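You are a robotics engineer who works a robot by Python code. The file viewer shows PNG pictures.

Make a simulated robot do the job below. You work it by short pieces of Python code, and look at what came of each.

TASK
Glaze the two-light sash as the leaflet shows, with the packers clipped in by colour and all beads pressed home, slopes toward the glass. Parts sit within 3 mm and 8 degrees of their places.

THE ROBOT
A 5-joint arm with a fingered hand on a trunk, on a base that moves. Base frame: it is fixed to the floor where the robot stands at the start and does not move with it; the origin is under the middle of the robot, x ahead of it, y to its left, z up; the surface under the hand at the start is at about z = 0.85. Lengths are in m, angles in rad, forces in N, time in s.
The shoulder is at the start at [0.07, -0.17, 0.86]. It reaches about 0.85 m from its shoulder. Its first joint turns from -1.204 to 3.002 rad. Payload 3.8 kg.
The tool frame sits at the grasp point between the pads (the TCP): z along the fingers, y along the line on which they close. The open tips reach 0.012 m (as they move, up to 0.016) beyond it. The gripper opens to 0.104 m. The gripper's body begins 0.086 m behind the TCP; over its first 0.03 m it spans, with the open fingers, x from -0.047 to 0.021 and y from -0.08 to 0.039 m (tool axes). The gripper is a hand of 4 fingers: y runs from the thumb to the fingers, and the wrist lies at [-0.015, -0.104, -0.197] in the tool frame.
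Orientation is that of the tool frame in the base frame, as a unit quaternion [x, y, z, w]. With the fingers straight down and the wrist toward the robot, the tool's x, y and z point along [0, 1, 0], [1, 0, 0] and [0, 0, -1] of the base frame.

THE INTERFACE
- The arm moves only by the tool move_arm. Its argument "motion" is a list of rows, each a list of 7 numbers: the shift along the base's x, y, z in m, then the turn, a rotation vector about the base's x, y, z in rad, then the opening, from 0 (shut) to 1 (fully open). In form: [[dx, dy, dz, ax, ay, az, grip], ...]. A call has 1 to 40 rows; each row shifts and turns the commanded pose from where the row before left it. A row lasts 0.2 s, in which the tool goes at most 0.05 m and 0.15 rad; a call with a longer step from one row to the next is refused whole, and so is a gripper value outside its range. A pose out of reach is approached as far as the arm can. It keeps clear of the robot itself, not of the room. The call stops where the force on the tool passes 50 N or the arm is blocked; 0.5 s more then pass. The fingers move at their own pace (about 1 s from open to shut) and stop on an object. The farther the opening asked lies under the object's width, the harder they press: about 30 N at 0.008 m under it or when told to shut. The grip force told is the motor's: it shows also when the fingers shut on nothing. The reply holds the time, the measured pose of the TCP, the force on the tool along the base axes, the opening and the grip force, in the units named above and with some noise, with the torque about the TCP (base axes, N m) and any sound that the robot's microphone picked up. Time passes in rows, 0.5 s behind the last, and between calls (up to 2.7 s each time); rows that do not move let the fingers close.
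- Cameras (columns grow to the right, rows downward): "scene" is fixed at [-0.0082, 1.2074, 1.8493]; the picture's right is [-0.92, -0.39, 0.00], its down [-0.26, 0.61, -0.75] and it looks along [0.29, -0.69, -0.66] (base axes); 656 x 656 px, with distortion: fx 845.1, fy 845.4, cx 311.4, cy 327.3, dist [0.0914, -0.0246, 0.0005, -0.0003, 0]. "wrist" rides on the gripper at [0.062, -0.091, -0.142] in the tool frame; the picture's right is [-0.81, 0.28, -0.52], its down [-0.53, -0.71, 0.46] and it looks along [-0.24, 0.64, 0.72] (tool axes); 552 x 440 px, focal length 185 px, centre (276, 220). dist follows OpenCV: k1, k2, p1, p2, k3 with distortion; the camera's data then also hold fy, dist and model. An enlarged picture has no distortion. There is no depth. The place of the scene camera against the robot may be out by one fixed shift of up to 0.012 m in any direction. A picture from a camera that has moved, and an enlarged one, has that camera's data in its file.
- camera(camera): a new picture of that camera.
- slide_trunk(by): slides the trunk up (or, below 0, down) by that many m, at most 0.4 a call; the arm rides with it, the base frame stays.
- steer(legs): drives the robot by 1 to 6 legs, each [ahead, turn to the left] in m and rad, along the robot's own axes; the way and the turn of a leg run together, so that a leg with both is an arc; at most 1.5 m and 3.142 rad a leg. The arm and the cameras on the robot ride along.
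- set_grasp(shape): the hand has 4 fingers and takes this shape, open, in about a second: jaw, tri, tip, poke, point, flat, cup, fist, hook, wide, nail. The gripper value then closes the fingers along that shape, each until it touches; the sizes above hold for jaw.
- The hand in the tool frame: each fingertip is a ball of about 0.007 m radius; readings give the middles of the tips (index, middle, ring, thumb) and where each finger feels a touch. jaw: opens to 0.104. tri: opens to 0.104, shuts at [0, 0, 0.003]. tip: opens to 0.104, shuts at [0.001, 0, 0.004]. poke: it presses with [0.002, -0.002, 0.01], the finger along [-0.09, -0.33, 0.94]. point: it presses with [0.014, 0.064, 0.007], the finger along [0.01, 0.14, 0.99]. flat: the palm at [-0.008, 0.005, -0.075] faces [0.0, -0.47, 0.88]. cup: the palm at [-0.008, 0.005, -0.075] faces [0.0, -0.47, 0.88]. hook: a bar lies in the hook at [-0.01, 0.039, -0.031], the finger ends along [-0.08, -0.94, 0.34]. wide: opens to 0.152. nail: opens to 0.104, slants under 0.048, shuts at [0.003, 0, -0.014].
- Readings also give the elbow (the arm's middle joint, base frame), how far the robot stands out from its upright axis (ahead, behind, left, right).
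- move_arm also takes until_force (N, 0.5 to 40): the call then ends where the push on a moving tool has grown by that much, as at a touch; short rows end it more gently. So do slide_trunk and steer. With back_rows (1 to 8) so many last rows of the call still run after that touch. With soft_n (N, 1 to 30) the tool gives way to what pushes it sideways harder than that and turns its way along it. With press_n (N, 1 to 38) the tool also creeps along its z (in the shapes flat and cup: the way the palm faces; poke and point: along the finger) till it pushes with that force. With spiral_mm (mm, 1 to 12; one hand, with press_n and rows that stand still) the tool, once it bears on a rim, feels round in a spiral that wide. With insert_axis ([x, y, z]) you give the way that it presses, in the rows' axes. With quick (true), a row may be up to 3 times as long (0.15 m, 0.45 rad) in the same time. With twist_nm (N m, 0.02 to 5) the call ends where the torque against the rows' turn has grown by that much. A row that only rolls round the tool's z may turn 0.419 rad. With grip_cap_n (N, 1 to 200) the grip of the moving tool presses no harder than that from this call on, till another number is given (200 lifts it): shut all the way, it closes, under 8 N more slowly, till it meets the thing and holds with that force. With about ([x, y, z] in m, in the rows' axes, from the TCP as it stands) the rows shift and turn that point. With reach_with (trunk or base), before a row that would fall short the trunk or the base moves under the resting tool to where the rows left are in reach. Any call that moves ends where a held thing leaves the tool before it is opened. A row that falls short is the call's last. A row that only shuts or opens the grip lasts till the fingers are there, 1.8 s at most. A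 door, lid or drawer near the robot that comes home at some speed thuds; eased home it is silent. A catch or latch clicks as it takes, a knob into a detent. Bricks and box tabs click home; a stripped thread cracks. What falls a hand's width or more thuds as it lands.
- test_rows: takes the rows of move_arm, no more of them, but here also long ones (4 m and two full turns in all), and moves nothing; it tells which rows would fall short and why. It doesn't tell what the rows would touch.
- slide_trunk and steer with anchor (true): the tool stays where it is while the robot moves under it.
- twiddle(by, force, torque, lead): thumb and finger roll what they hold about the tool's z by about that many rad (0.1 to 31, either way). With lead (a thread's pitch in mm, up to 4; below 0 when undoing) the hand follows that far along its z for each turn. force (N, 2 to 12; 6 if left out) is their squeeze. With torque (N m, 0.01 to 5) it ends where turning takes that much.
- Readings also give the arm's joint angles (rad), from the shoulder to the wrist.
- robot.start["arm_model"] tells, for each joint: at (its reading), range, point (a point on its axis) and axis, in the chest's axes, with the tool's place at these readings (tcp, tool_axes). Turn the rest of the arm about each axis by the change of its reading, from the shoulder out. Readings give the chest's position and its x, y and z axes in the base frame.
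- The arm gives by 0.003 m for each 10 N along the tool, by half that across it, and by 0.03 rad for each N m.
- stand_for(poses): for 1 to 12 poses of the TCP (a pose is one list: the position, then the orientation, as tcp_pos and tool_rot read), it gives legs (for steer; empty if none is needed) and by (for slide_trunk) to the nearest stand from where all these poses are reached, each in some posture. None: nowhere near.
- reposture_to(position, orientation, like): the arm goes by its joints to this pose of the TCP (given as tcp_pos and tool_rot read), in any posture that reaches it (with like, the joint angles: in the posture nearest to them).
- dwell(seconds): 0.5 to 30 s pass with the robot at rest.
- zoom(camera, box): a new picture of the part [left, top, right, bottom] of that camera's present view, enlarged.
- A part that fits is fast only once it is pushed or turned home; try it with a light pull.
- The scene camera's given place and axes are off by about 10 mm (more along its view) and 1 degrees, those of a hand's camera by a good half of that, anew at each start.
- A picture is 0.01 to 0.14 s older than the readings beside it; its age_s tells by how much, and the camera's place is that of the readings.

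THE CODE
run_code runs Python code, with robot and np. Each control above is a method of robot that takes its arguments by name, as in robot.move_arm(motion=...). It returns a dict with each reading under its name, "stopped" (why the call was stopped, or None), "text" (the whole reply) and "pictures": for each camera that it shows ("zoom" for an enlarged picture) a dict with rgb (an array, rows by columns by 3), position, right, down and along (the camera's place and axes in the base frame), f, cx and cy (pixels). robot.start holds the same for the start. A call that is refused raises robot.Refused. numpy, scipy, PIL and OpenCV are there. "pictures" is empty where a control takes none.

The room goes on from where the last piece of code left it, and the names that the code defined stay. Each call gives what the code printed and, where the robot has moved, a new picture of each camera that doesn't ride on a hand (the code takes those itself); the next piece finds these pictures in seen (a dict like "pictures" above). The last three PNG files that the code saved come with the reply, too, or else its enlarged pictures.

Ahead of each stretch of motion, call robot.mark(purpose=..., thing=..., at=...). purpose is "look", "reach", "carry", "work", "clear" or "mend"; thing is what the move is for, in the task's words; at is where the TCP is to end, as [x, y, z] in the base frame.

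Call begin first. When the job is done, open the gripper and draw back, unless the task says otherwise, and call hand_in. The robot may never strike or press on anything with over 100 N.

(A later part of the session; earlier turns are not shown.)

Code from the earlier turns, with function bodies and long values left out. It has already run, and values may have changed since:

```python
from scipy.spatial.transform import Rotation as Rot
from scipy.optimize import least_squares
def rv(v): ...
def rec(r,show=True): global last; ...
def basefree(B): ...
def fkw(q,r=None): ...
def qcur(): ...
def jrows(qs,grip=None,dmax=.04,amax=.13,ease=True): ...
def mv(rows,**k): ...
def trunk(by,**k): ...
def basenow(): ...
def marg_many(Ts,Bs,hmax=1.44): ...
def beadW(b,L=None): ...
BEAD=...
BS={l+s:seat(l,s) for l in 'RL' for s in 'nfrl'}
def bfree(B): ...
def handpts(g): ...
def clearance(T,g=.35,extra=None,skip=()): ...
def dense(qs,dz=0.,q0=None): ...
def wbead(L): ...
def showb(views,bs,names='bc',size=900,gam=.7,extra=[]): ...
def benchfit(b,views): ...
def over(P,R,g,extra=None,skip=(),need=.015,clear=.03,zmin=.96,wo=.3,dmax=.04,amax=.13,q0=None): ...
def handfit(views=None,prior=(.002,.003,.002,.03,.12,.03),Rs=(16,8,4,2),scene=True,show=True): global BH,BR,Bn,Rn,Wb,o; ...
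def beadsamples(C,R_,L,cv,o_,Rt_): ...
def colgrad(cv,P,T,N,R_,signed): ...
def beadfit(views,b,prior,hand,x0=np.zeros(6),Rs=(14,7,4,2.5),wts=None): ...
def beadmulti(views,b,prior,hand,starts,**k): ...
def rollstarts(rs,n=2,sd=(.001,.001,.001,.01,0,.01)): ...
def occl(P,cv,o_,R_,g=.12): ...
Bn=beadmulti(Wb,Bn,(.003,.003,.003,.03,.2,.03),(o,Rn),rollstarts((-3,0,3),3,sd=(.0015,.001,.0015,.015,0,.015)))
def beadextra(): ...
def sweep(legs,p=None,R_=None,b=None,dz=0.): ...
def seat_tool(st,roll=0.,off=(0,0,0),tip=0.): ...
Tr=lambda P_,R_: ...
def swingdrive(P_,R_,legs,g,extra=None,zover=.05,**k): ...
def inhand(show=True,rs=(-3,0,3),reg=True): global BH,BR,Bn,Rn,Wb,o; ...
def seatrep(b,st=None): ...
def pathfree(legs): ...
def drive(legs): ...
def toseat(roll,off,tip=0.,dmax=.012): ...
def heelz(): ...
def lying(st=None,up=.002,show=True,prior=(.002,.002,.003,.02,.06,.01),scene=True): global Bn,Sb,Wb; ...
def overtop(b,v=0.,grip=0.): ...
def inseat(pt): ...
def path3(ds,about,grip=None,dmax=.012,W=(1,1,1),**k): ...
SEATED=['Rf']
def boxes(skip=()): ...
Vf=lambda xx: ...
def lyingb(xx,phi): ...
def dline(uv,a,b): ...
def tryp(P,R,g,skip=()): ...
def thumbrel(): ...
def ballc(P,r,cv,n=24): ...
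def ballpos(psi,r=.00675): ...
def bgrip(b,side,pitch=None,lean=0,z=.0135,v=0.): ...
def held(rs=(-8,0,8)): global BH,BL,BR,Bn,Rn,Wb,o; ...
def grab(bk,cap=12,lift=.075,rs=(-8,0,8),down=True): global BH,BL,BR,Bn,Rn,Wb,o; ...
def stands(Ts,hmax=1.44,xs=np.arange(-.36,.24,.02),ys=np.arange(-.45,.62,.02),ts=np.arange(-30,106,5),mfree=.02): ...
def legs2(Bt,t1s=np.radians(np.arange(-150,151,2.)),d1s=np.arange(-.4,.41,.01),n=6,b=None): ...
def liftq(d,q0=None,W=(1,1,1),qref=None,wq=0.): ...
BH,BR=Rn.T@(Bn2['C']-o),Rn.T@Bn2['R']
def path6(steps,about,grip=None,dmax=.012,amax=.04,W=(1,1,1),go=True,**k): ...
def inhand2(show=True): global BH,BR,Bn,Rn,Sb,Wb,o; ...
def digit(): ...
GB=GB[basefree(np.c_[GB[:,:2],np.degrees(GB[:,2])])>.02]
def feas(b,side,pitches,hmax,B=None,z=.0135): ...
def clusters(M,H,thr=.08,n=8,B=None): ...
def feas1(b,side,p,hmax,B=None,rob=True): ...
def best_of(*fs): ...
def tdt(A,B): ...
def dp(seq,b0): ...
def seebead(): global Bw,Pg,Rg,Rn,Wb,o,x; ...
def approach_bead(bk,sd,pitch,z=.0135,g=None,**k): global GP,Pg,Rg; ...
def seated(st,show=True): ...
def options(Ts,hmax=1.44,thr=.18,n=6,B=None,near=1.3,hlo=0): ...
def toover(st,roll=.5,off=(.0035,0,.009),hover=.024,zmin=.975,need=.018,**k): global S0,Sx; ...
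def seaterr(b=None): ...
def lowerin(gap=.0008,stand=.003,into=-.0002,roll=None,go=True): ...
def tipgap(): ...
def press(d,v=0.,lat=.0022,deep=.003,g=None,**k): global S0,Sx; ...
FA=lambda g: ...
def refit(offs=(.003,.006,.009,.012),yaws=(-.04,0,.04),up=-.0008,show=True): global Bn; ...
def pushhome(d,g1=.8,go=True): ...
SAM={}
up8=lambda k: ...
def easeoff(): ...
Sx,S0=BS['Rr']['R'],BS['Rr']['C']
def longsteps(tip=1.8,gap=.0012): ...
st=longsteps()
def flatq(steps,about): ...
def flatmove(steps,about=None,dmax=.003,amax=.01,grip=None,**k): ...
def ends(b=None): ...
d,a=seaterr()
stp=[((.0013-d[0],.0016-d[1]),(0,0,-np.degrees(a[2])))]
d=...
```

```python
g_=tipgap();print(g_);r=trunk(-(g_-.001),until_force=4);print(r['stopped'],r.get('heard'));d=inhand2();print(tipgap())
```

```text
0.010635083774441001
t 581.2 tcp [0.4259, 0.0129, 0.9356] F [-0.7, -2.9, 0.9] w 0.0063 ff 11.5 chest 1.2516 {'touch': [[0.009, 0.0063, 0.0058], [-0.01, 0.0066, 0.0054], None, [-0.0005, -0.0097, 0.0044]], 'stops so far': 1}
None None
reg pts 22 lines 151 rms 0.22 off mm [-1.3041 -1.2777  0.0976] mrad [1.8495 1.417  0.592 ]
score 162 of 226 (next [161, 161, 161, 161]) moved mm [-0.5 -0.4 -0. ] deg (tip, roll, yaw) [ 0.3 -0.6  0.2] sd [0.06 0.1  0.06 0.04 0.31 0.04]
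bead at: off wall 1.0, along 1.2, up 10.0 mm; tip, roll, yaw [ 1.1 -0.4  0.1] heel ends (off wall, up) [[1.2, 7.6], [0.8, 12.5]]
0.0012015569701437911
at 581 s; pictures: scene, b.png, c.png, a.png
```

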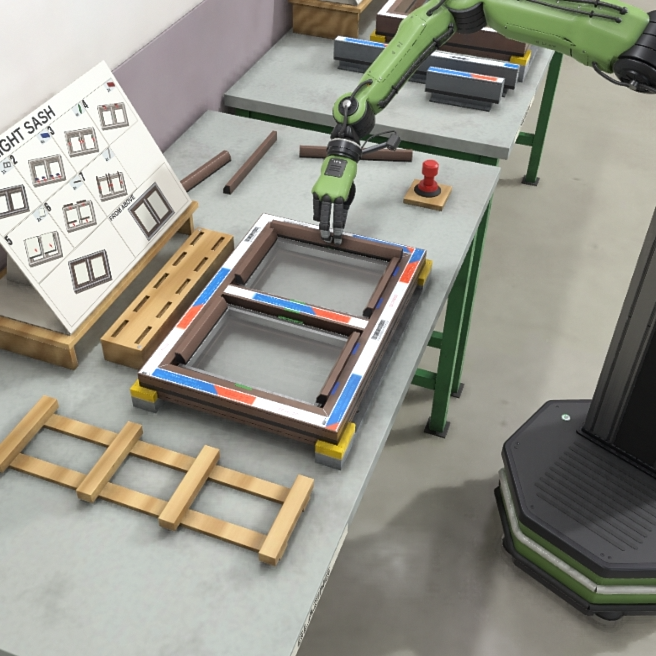

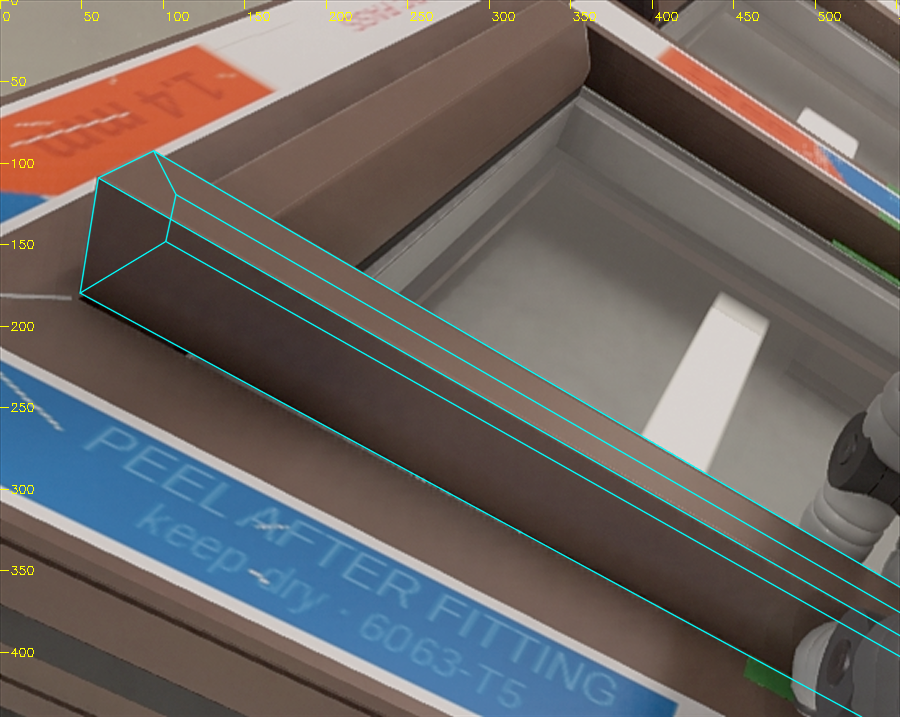

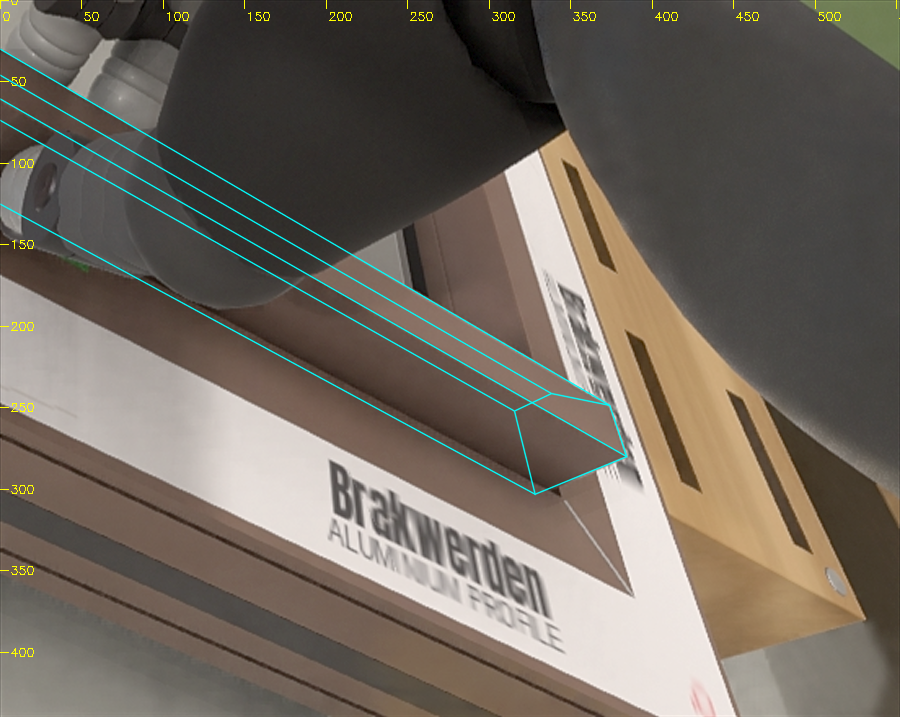

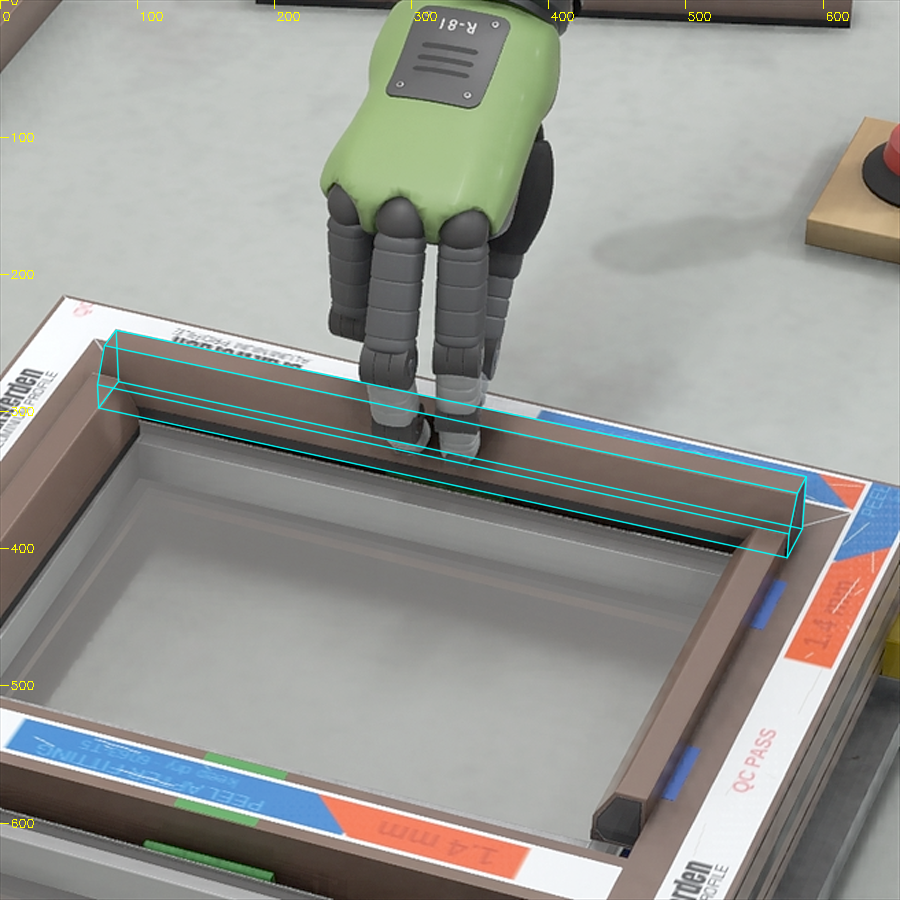

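```python
r=flatmove([((-.0004,-.0018),(0,0,0)),((-.0005,-.0018),(-.5,0,0))],dmax=.001,amax=.005);print(r.get('heard'));d=inhand2();print(tipgap())
E=ends()
if E[:,2].max()<.0117:
    r=mv([[0,0,0,0,0,0,.12],[0,0,0,0,0,0,.15]]);print(r.get('heard'),r['fingertips']);d=lying(up=-.0005)
```

```text
height gives mm [ 1.2 -0.6]
t 582.6 tcp [0.4261, 0.0109, 0.9339] F [0.5, -0.3, 0.0] w 0.0062 ff 11.9 chest 1.2517 {'touch': [[0.0092, 0.0052, 0.0061], [-0.0097, 0.0064, 0.0064], None, [0.001, -0.0092, 0.0045]], 'stops so far': 1}
None
reg pts 22 lines 160 rms 0.22 off mm [-2.0488 -1.8106 -0.2692] mrad [ 1.2757  0.9785 -0.1401]
score 143 of 224 (next [142, 142, 142, 142]) moved mm [ 0.3  0.2 -0.3] deg (tip, roll, yaw) [ 0.7  0.3 -0. ] sd [0.07 0.11 0.07 0.04 0.43 0.05]
bead at: off wall 0.9, along -0.2, up 8.2 mm; tip, roll, yaw [ 1.3 -0.2  0. ] heel ends (off wall, up) [[0.9, 5.3], [0.8, 11.1]]
0.0001535784822184194
t 583.8 tcp [0.4259, 0.0113, 0.9344] F [0.0, -0.1, 2.2] w 0.016 ff 0.1 chest 1.2512 {'mean force': [0.16, -0.11, 1.19], 'touch': [None, None, None, [0.004, -0.0213, 0.0116]], 'stops so far': 1}
None [[0.01, 0.0146, 0.0049], [-0.0085, 0.0145, 0.0041], [-0.0245, -0.0044, -0.0664], [0.0, -0.0185, 0.0031]]
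reg pts 24 lines 159 rms 0.20 off mm [-0.4741 -1.5147 -0.8637] mrad [1.9082 1.2947 0.5885]
score 132 of 225 (next [131, 131, 130, 130]) moved mm [ 0.1 -0.3  0.1] deg (tip, roll, yaw) [ 0.1 -1.   0.1] sd [0.09 0.12 0.08 0.05 0.6  0.05]
bead at: off wall 0.9, along -0.3, up -0.6 mm; tip, roll, yaw [ 0.1 -1.   0.1] heel ends (off wall, up) [[1.1, -0.7], [0.7, -0.4]]
at 584 s; pictures: scene, b.png, c.png, a.png
```

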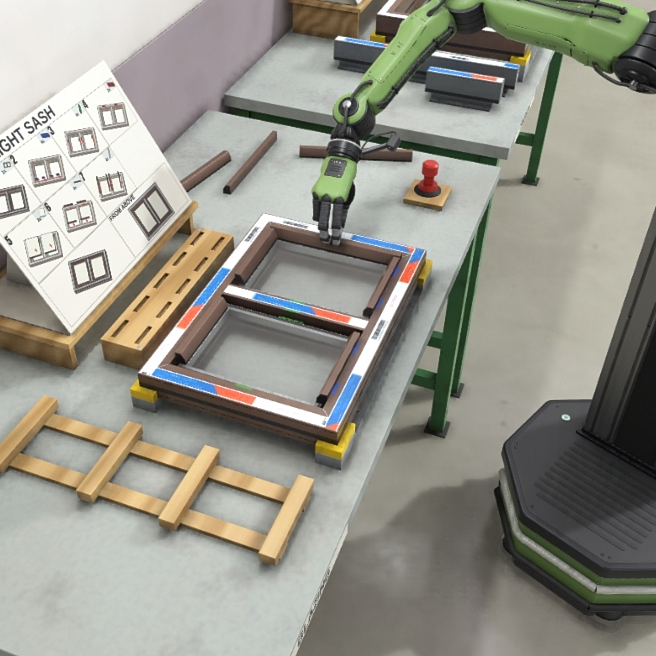

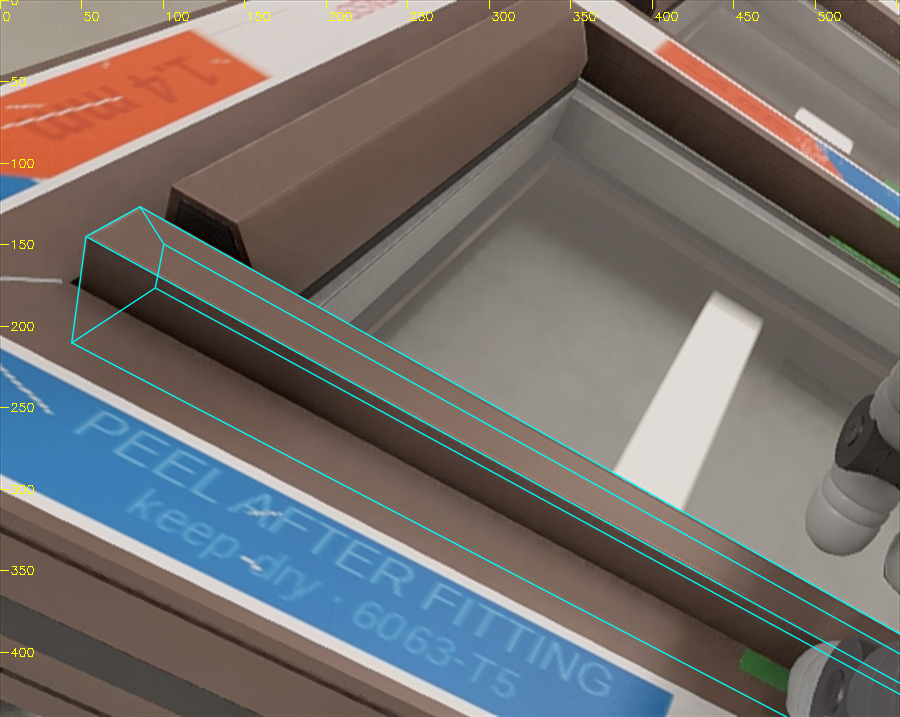

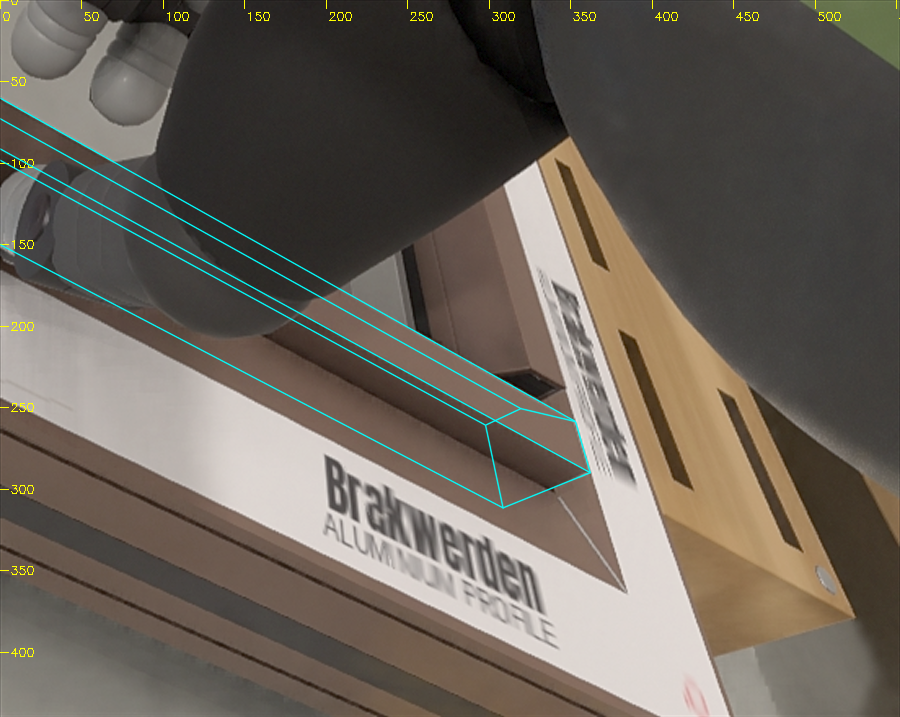

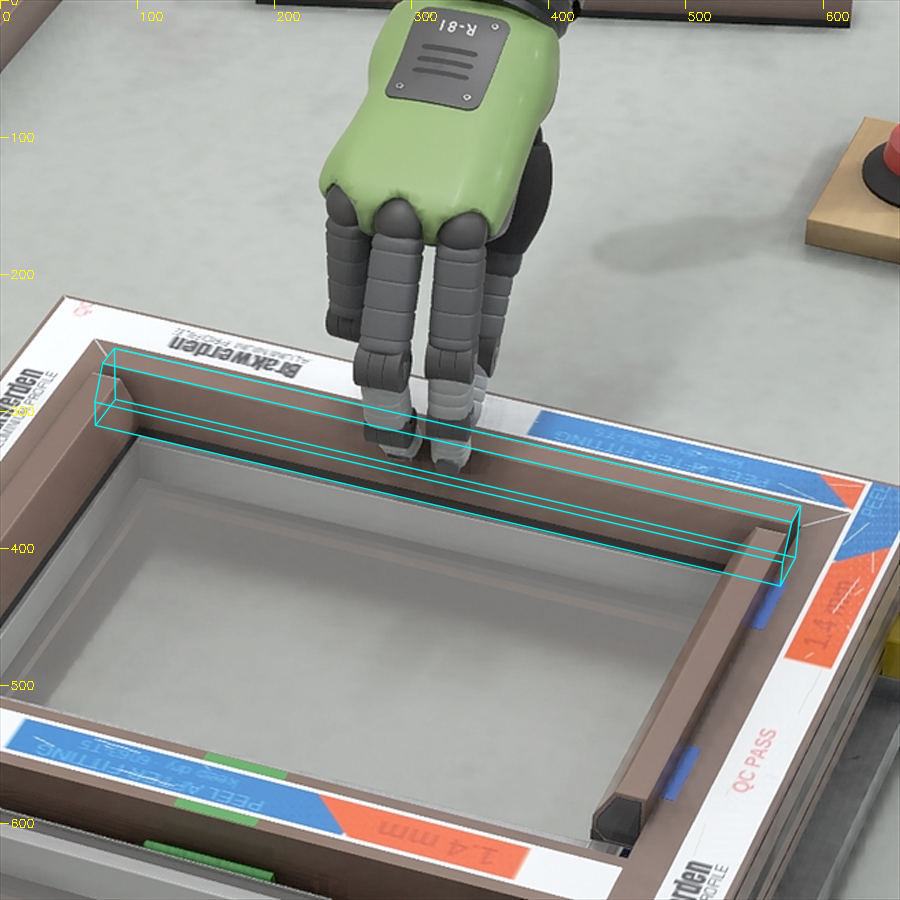

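```python
def thumbpress(d,reach=.009,deep=.0028,v=0.):
    a=np.array(last['fingertips'][3]);p=inseat(a);u=d[0]+.009;top=max(d[2],-.0008)+.022+reach;print('thumb at',np.round(p*1e3,1))
    W_=[[p[0]+.001*np.sign(u-p[0]),p[1],max(p[2]+.002,top-.001)],[(p[0]+u)/2,(p[1]+v)/2,top+.004],[u,v,top+.0025],[u,v,top-deep]]
    robot.mark(purpose='work',thing='long bead',at=[float(t) for t in S0+Sx@W_[3]])
    r=path6([(Sx@(np.array(w)-p),None) for w in W_],a,dmax=.005);print(r['stopped'],'heard',r.get('heard'),'thumb at',np.round(inseat(a)*1e3,1));return r
r=thumbpress(d);d=lying(up=-.0005)
```

```text
thumb at [-9.5 -0.3 20.7]
turn given up (tip, roll, yaw) [-3.5 -0.2 -2.9]
t 585.9 tcp [0.4268, 0.0316, 0.9407] F [-0.3, 0.4, -0.2] w 0.0153 ff 0.1 chest 1.2487 {'touch': [None, None, None, [0.0034, -0.0208, 0.0092]], 'stops so far': 1}
None heard None thumb at [10.1 -1.8 26.3]
reg pts 24 lines 159 rms 0.20 off mm [-1.5936 -1.3664  0.0618] mrad [ 1.0199  2.195  -0.1272]
score 114 of 215 (next [113, 113, 113, 85]) moved mm [-1.  -0.7 -0. ] deg (tip, roll, yaw) [ 0.2 -4.7  0.1] sd [0.1  0.19 0.08 0.06 0.64 0.05]
bead at: off wall 0.7, along -0.6, up -1.1 mm; tip, roll, yaw [ 0.2 -4.7  0.1] heel ends (off wall, up) [[0.9, -1.5], [0.5, -0.8]]
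at 586 s; pictures: scene, b.png, c.png, a.png
```

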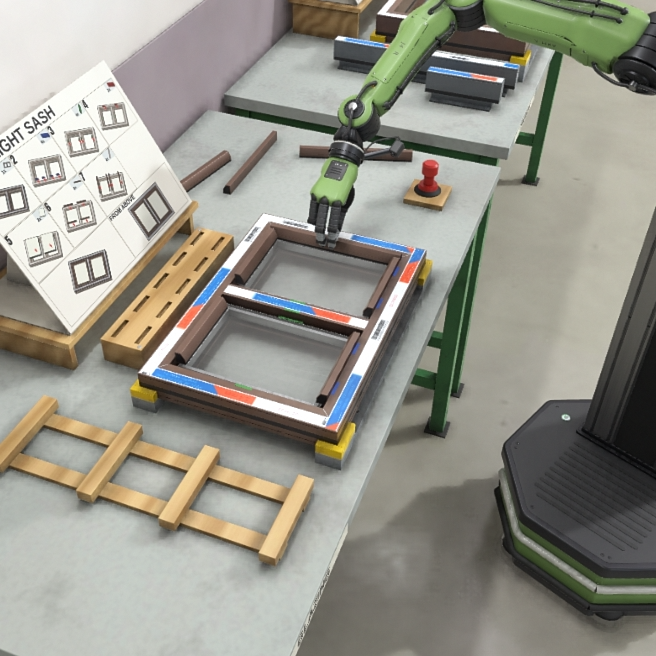

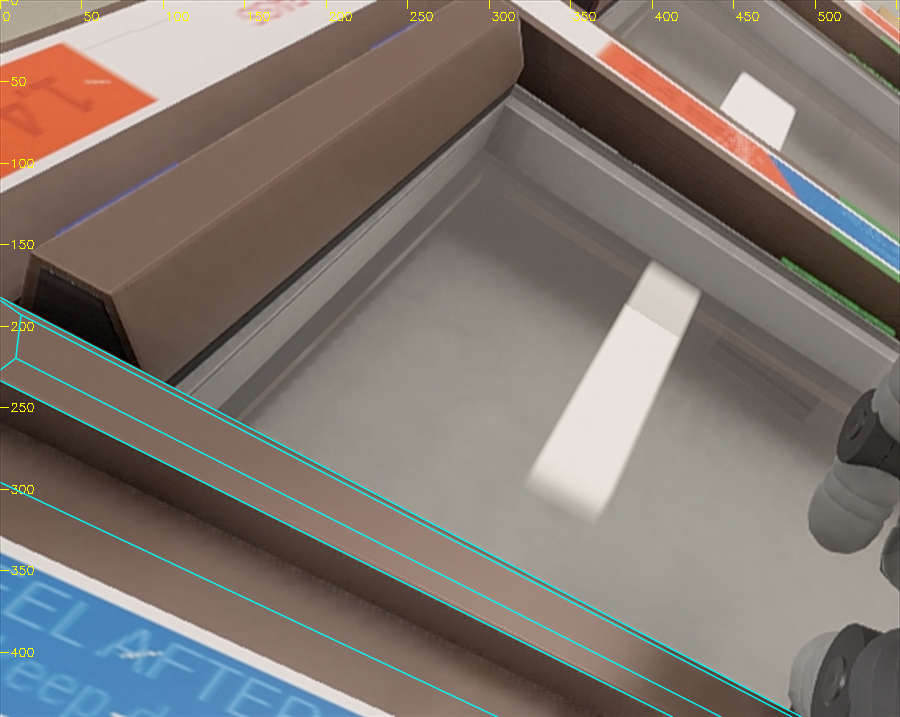

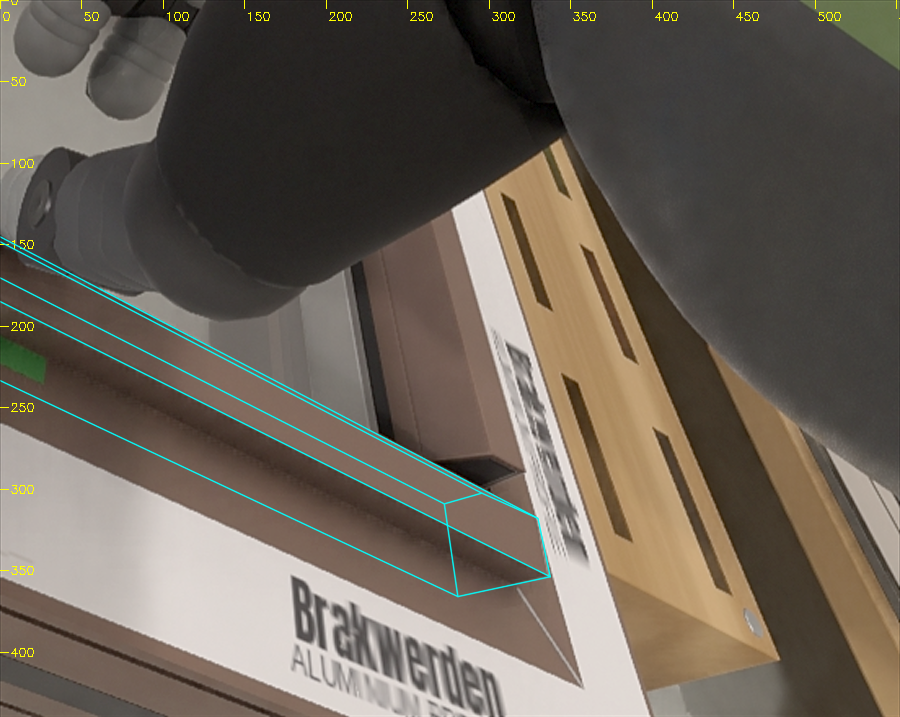

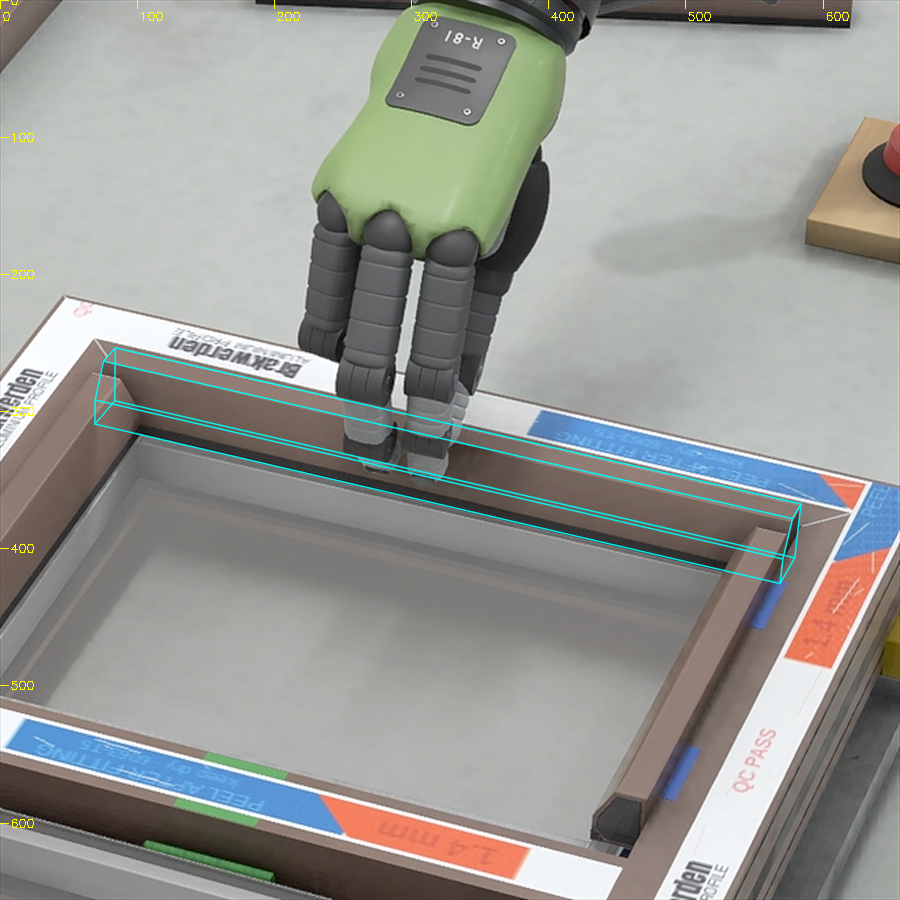

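```python
a=np.array(last['fingertips'][3]);print(a,np.round(inseat(a)*1e3,1))
r=path6([(Sx@np.array([0,0,-.002]),None),(Sx@np.array([.0012,0,-.0045]),None)],a,dmax=.002,until_force=8);print(r['stopped'],r.get('heard'),np.round(inseat(np.array(last['fingertips'][3]))*1e3,1))
d=lying(up=-.0005)
```

```text
[ 0.001  -0.0146  0.0036] [14.2  0.2 27.8]
turn given up (tip, roll, yaw) [-1.6 -0.1 -1.3]
t 587.0 tcp [0.4251, 0.0319, 0.9371] F [-0.4, 0.6, 4.9] w 0.017 ff 0.0 chest 1.2504 {'touch': [None, None, None, [0.004, -0.0206, 0.0052]], 'heard': 'snap', 'stops so far': 1}
None snap [15.3 -0.3 25.9]
reg pts 26 lines 150 rms 0.19 off mm [-2.1665 -1.3263  0.4566] mrad [1.6987 1.2542 1.6062]
score 114 of 213 (next [113, 112, 112, 86]) moved mm [-0.9 -0.6 -0.1] deg (tip, roll, yaw) [ 0.2 -5.2  0.1] sd [0.1  0.18 0.08 0.05 0.62 0.04]
bead at: off wall 0.9, along -0.6, up -1.2 mm; tip, roll, yaw [ 0.2 -5.2  0.1] heel ends (off wall, up) [[1.2, -1.7], [0.6, -0.8]]
at 587 s; pictures: scene, b.png, c.png, a.png
```

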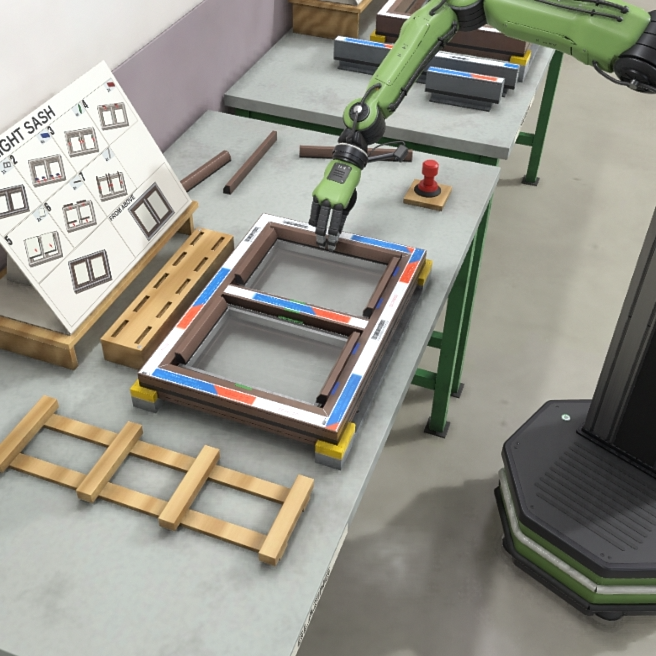

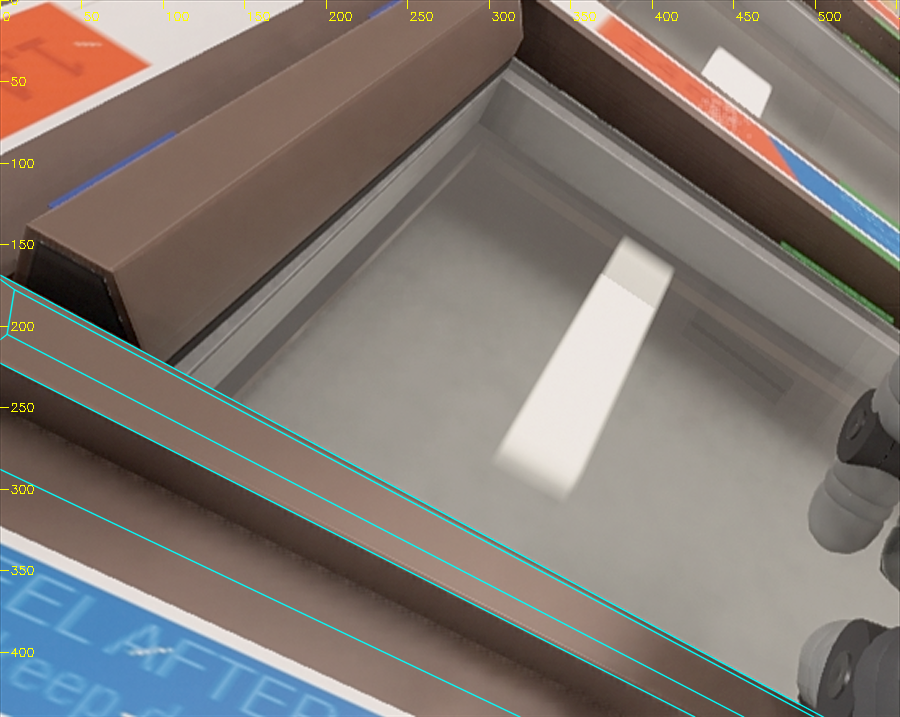

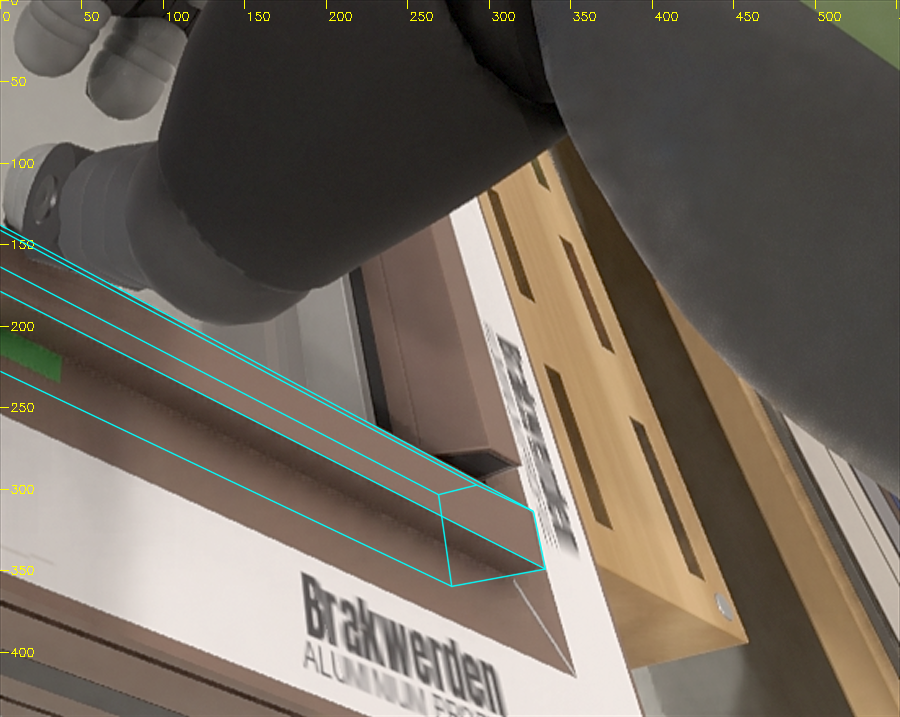

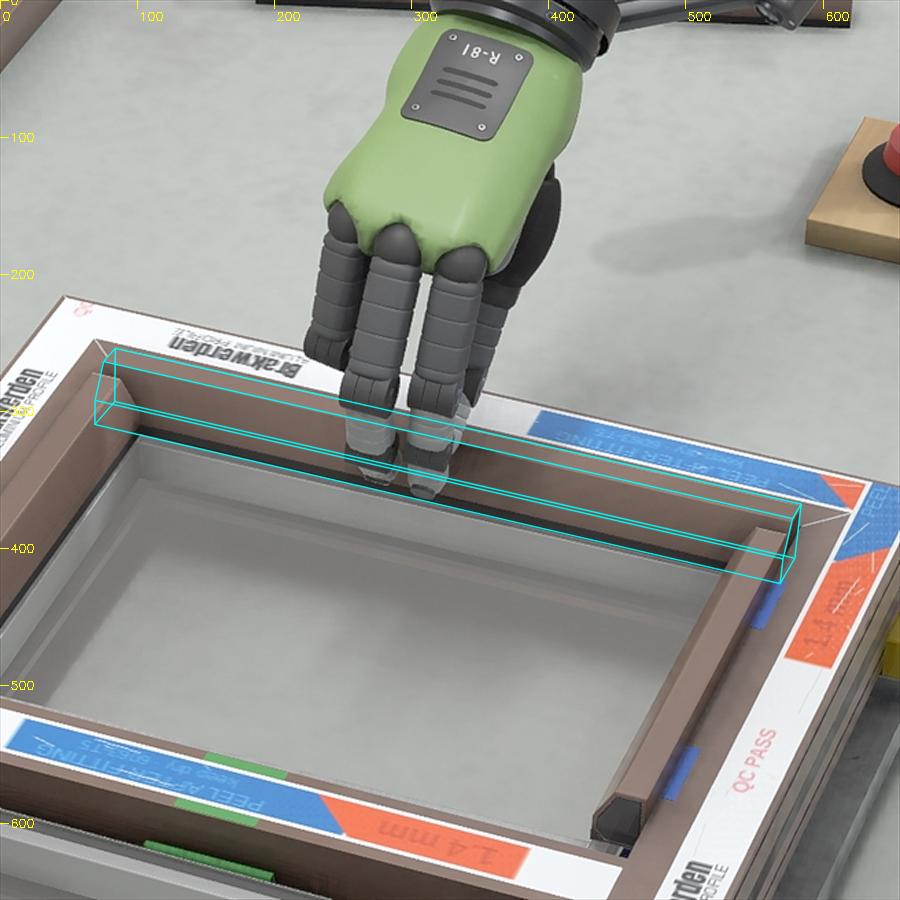

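```python
SEATED.append('Rr')
def pairs(TsA,TsB,n=6,hA=1.40,hB=1.44,thr=.12,near=1.0,after=None):
    b0=basenow();turns=np.array([[b0[0],b0[1],b0[2]+np.radians(t)] for t in np.arange(-60,61,2.)]);c0=tdt(np.array([b0]),GB)[0];B=np.vstack([turns,GB[c0<near]])
    m,h,q=marg_many(TsA,B,hmax=hA);ok=(m.min(1)>thr)&(np.ptp(h,axis=1)<.08);BA,mA,hA_=B[ok],m.min(1)[ok],h[ok].mean(1)
    cA=tdt(np.array([b0]),BA)[0]+1.5*np.clip(.25-mA,0,None);i=np.argsort(cA)[:60];BA,mA,hA_,cA=BA[i],mA[i],hA_[i],cA[i]
    B2=np.vstack([GB[tdt(BA,GB).min(0)<.6]]+[np.array([[a[0],a[1],a[2]+np.radians(t)] for t in np.arange(-60,61,3.)]) for a in BA]);B2=B2[basefree(np.c_[B2[:,:2],np.degrees(B2[:,2])])>.02]
    m,h,q=marg_many(TsB,B2,hmax=hB);ok=(m.min(1)>thr)&(np.ptp(h,axis=1)<.1);BB,mB,hB_=B2[ok],m.min(1)[ok],h[ok].mean(1)
    C_=cA[:,None]+tdt(BA,BB)+1.5*np.clip(.25-mB,0,None)
    if after is not None: C_=C_+tdt(BB,after).min(1)
    out=[]
    for k in np.argsort(C_.ravel())[:n]:
        i,j=np.unravel_index(k,C_.shape);print(np.round(BA[i]*[1,1,57.3],3),'m%.2f h%.2f'%(mA[i],hA_[i]),np.round(BB[j]*[1,1,57.3],3),'m%.2f h%.2f'%(mB[j],hB_[j]),round(C_[i,j],2));out.append((BA[i],BB[j]))
    return out
for st_ in ('Rl','Ll'):
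    print(st_);pp=pairs([bgrip(BEAD['E'],-1,p) for p in (-1,1)],[bgrip(up8(st_),-1,p) for p in (-7,-4,-1)],n=4,after=SAM['C',1][0])
```

```text
Rl
[-0.207 -0.249 44.86 ] m0.19 h1.34 [-0.05  -0.075 62.505] m0.26 h1.26 0.77
[-0.207 -0.249 44.86 ] m0.19 h1.34 [-0.05  -0.075 62.505] m0.26 h1.26 0.77
[-0.207 -0.249 42.86 ] m0.20 h1.30 [-0.05  -0.075 62.505] m0.26 h1.26 0.77
[-0.207 -0.249 42.86 ] m0.20 h1.30 [-0.05  -0.075 62.505] m0.26 h1.26 0.77
Ll
[-0.207 -0.249 44.86 ] m0.19 h1.34 [-0.075 -0.025 77.506] m0.21 h1.24 1.1
[-0.207 -0.249 44.86 ] m0.19 h1.34 [-0.075 -0.025 77.506] m0.21 h1.24 1.1
[-0.207 -0.249 42.86 ] m0.20 h1.30 [-0.075 -0.025 77.506] m0.21 h1.24 1.1
[-0.207 -0.249 42.86 ] m0.20 h1.30 [-0.075 -0.025 77.506] m0.21 h1.24 1.1
at 587 s; pictures: none, as the robot has not moved
```

```python
SEATK,SIDE='Rl',-1
legs=[(0.,np.radians(44)-basenow()[2])];cl=clearance(sweep(legs,dz=.04),.2);print(cl);assert min(cl.values())>.02
Pg,Rg=bgrip(BEAD['E'],-1,-1);robot.mark(purpose='reach',thing='long bead',at=[float(v) for v in Pg])
r=trunk(.04);print(r.get('heard'));drive(legs)
approach_bead('E',-1,-1,z=.0135,g=.27,zmin=.96,need=.025)
seated('Rr')
```

```text
{'seatedRr': 0.034, 'sash': 0.044, 'seatedRf': 0.089}
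t 588.1 tcp [0.4259, 0.0319, 0.9767] F [1.0, 0.1, -0.3] w 0.0154 ff 0.2 chest 1.2899 {'heard': 'pop', 'stops so far': 1}
pop
t 590.0 tcp [0.4861, -0.264, 0.9771] F [-0.8, -0.1, 0.5] w 0.0153 ff 0.1 chest 1.2909 {'stops so far': 1}
base [-0.2073 -0.2502 43.6955]
up 0.079 {'beadE': 0.029, 'bench': 0.049, 'lifter': 0.104} max tilt 22
t 591.5 tcp [0.4871, -0.2642, 1.0552] F [-0.2, 0.1, -0.2] w 0.0153 ff 0.0 chest 1.3701 {'stops so far': 1}
t 596.8 tcp [0.5387, -0.4082, 0.9109] F [-0.4, 0.2, -0.2] w 0.0273 ff 0.2 chest 1.3690 {'stops so far': 1}
inliers [39, 24] of [40, 29] sd [0.11 0.07 0.2  0.5 ]
bead seen off by [-1.6  0.1  0.1  0.6]
err mm [ 1.8052  1.0168 42.7189] deg [-0.0534 -0.0708  0.1276]
in bead axes [ 0.4 -2.  42.7]
score 78 of 142 (next []) moved mm [ 0.2 -0.3 -0.1] deg (tip, roll, yaw) [ 0.1  2.1 -0.2] sd [0.75 0.32 0.58 0.22 0.88 0.27]
bead at: off wall -0.3, along -0.3, up 0.2 mm; tip, roll, yaw [ 0.1  2.1 -0.2] heel ends (off wall, up) [[-0.7, -0.1], [0.0, 0.4]]
at 597 s; pictures: scene, b.png, c.png, a.png
```

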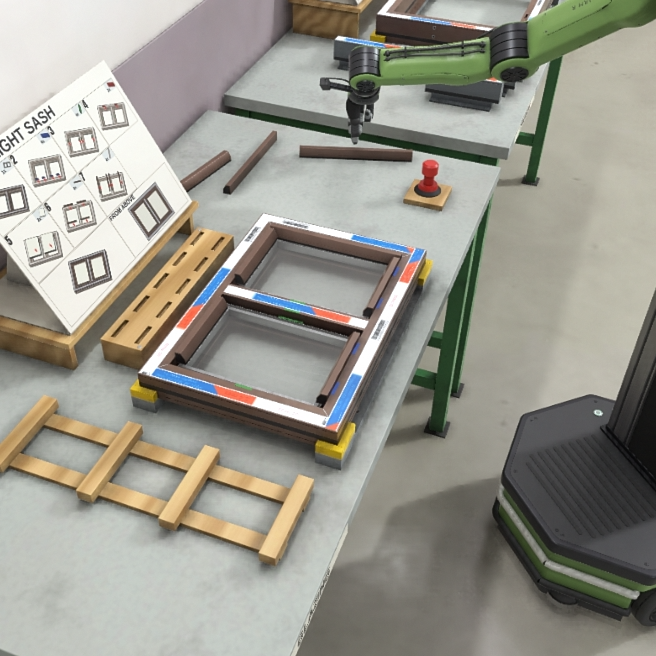

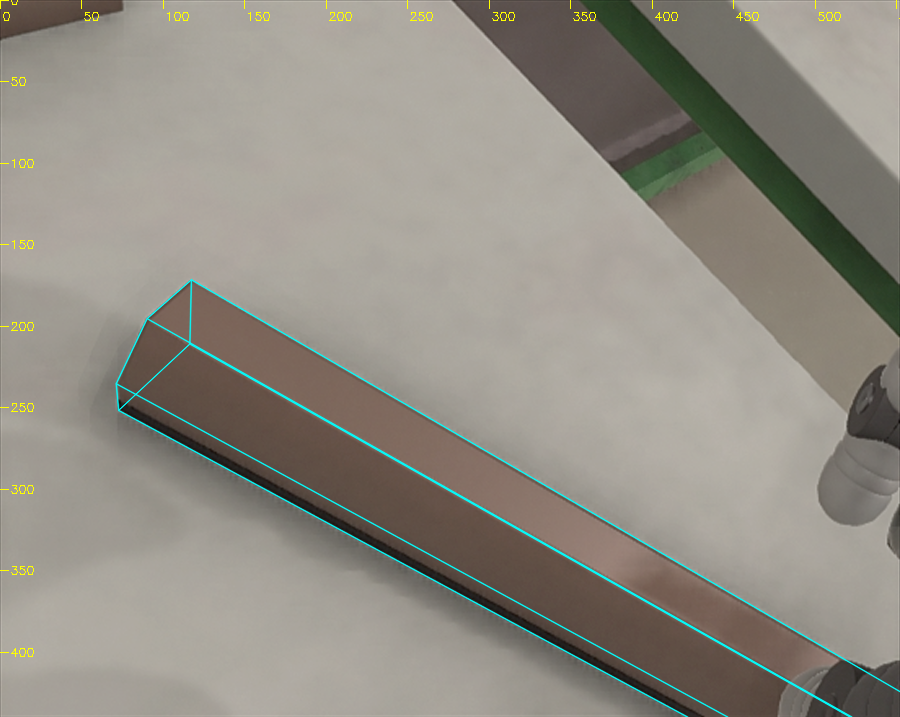

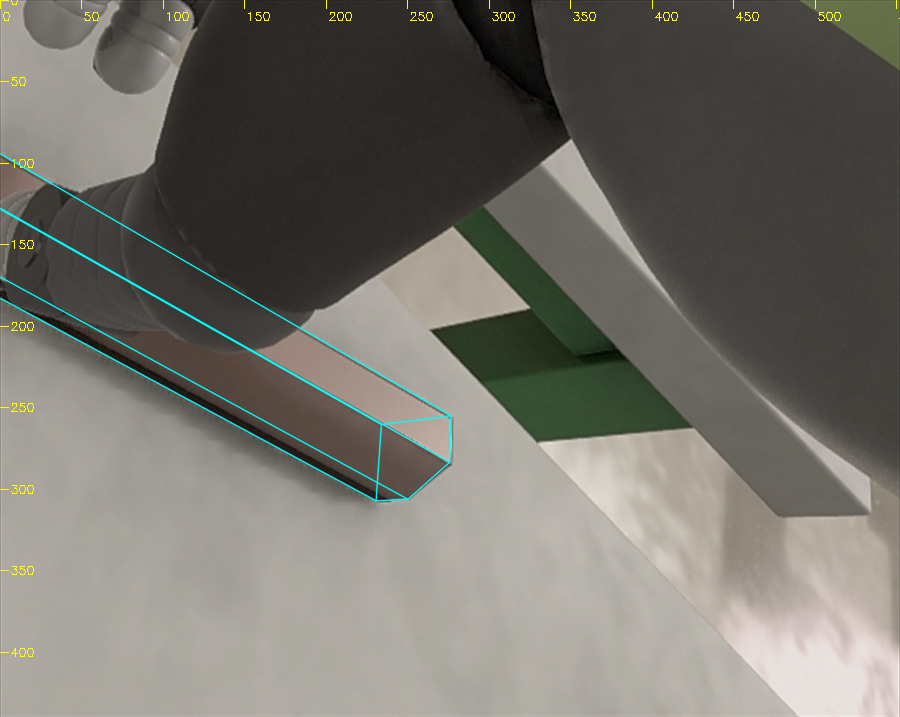

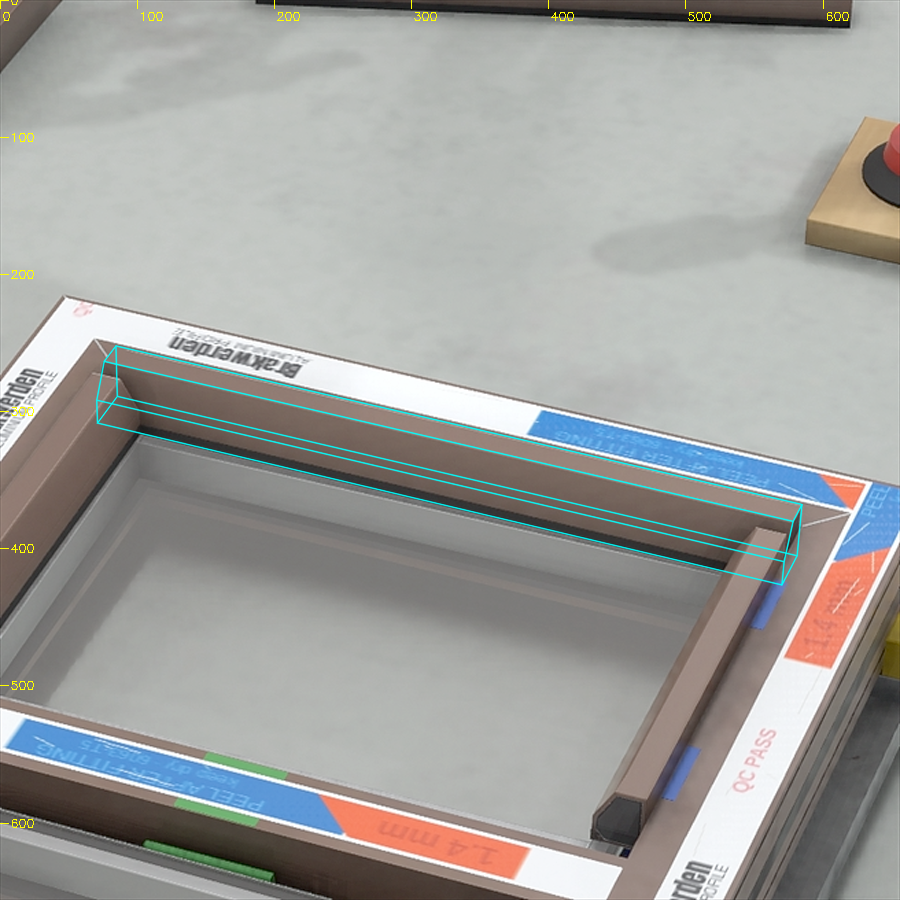

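```python
grab('E',lift=.10)
```

```text
t 597.7 tcp [0.5382, -0.4088, 0.8668] F [-0.3, 0.4, 0.1] w 0.0273 ff 0.1 chest 1.3262 {'stops so far': 1}
height error mm -1.3 None
t 598.8 tcp [0.5367, -0.41, 0.8646] F [-0.2, -1.1, 0.1] w 0.0131 ff 12.1 chest 1.3285 {'mean force': [0.16, -0.05, 0.29], 'touch': [[0.0093, 0.0072, 0.0032], [-0.0094, 0.0073, 0.0042], None, [-0.0001, -0.0098, 0.0048]], 'stops so far': 1}
[[0.0088, 0.012, 0.0042], [-0.0088, 0.0116, 0.0038], [-0.0255, -0.0062, -0.0564], [0.0008, -0.0149, 0.0031]]
BH at the pinch [-0.4  9.1 16.5]
t 600.5 tcp [0.5373, -0.4078, 0.9647] F [0.3, 0.1, -1.0] w 0.011 ff 12.0 chest 1.4256 {'touch': [[0.008, 0.0067, 0.0038], [-0.0083, 0.0067, 0.0036], None, [-0.0004, -0.0095, 0.0044]], 'stops so far': 1}
[[0.0083, 0.0119, 0.0041], [-0.0078, 0.0115, 0.0041], [-0.0248, -0.0038, -0.0662], [-0.0001, -0.0131, 0.0028]]
score 79 of 115 (next [79, 79, 79, 79]) moved mm [ 0.6  0.5 -0.2] deg (tip, roll, yaw) [ 0.7  3.4 -1.3] sd [0.21 0.48 0.31 0.29 0.46 0.17]
BH [-1.2  9.2 16.2] BR [ 0.7  4.3 -1.5] tips in bead frame [[-3.3, -9.5, 12.0], [-3.3, 6.6, 11.8], [21.3, -0.4, 15.0]]
at 601 s; pictures: scene, b.png, c.png
```

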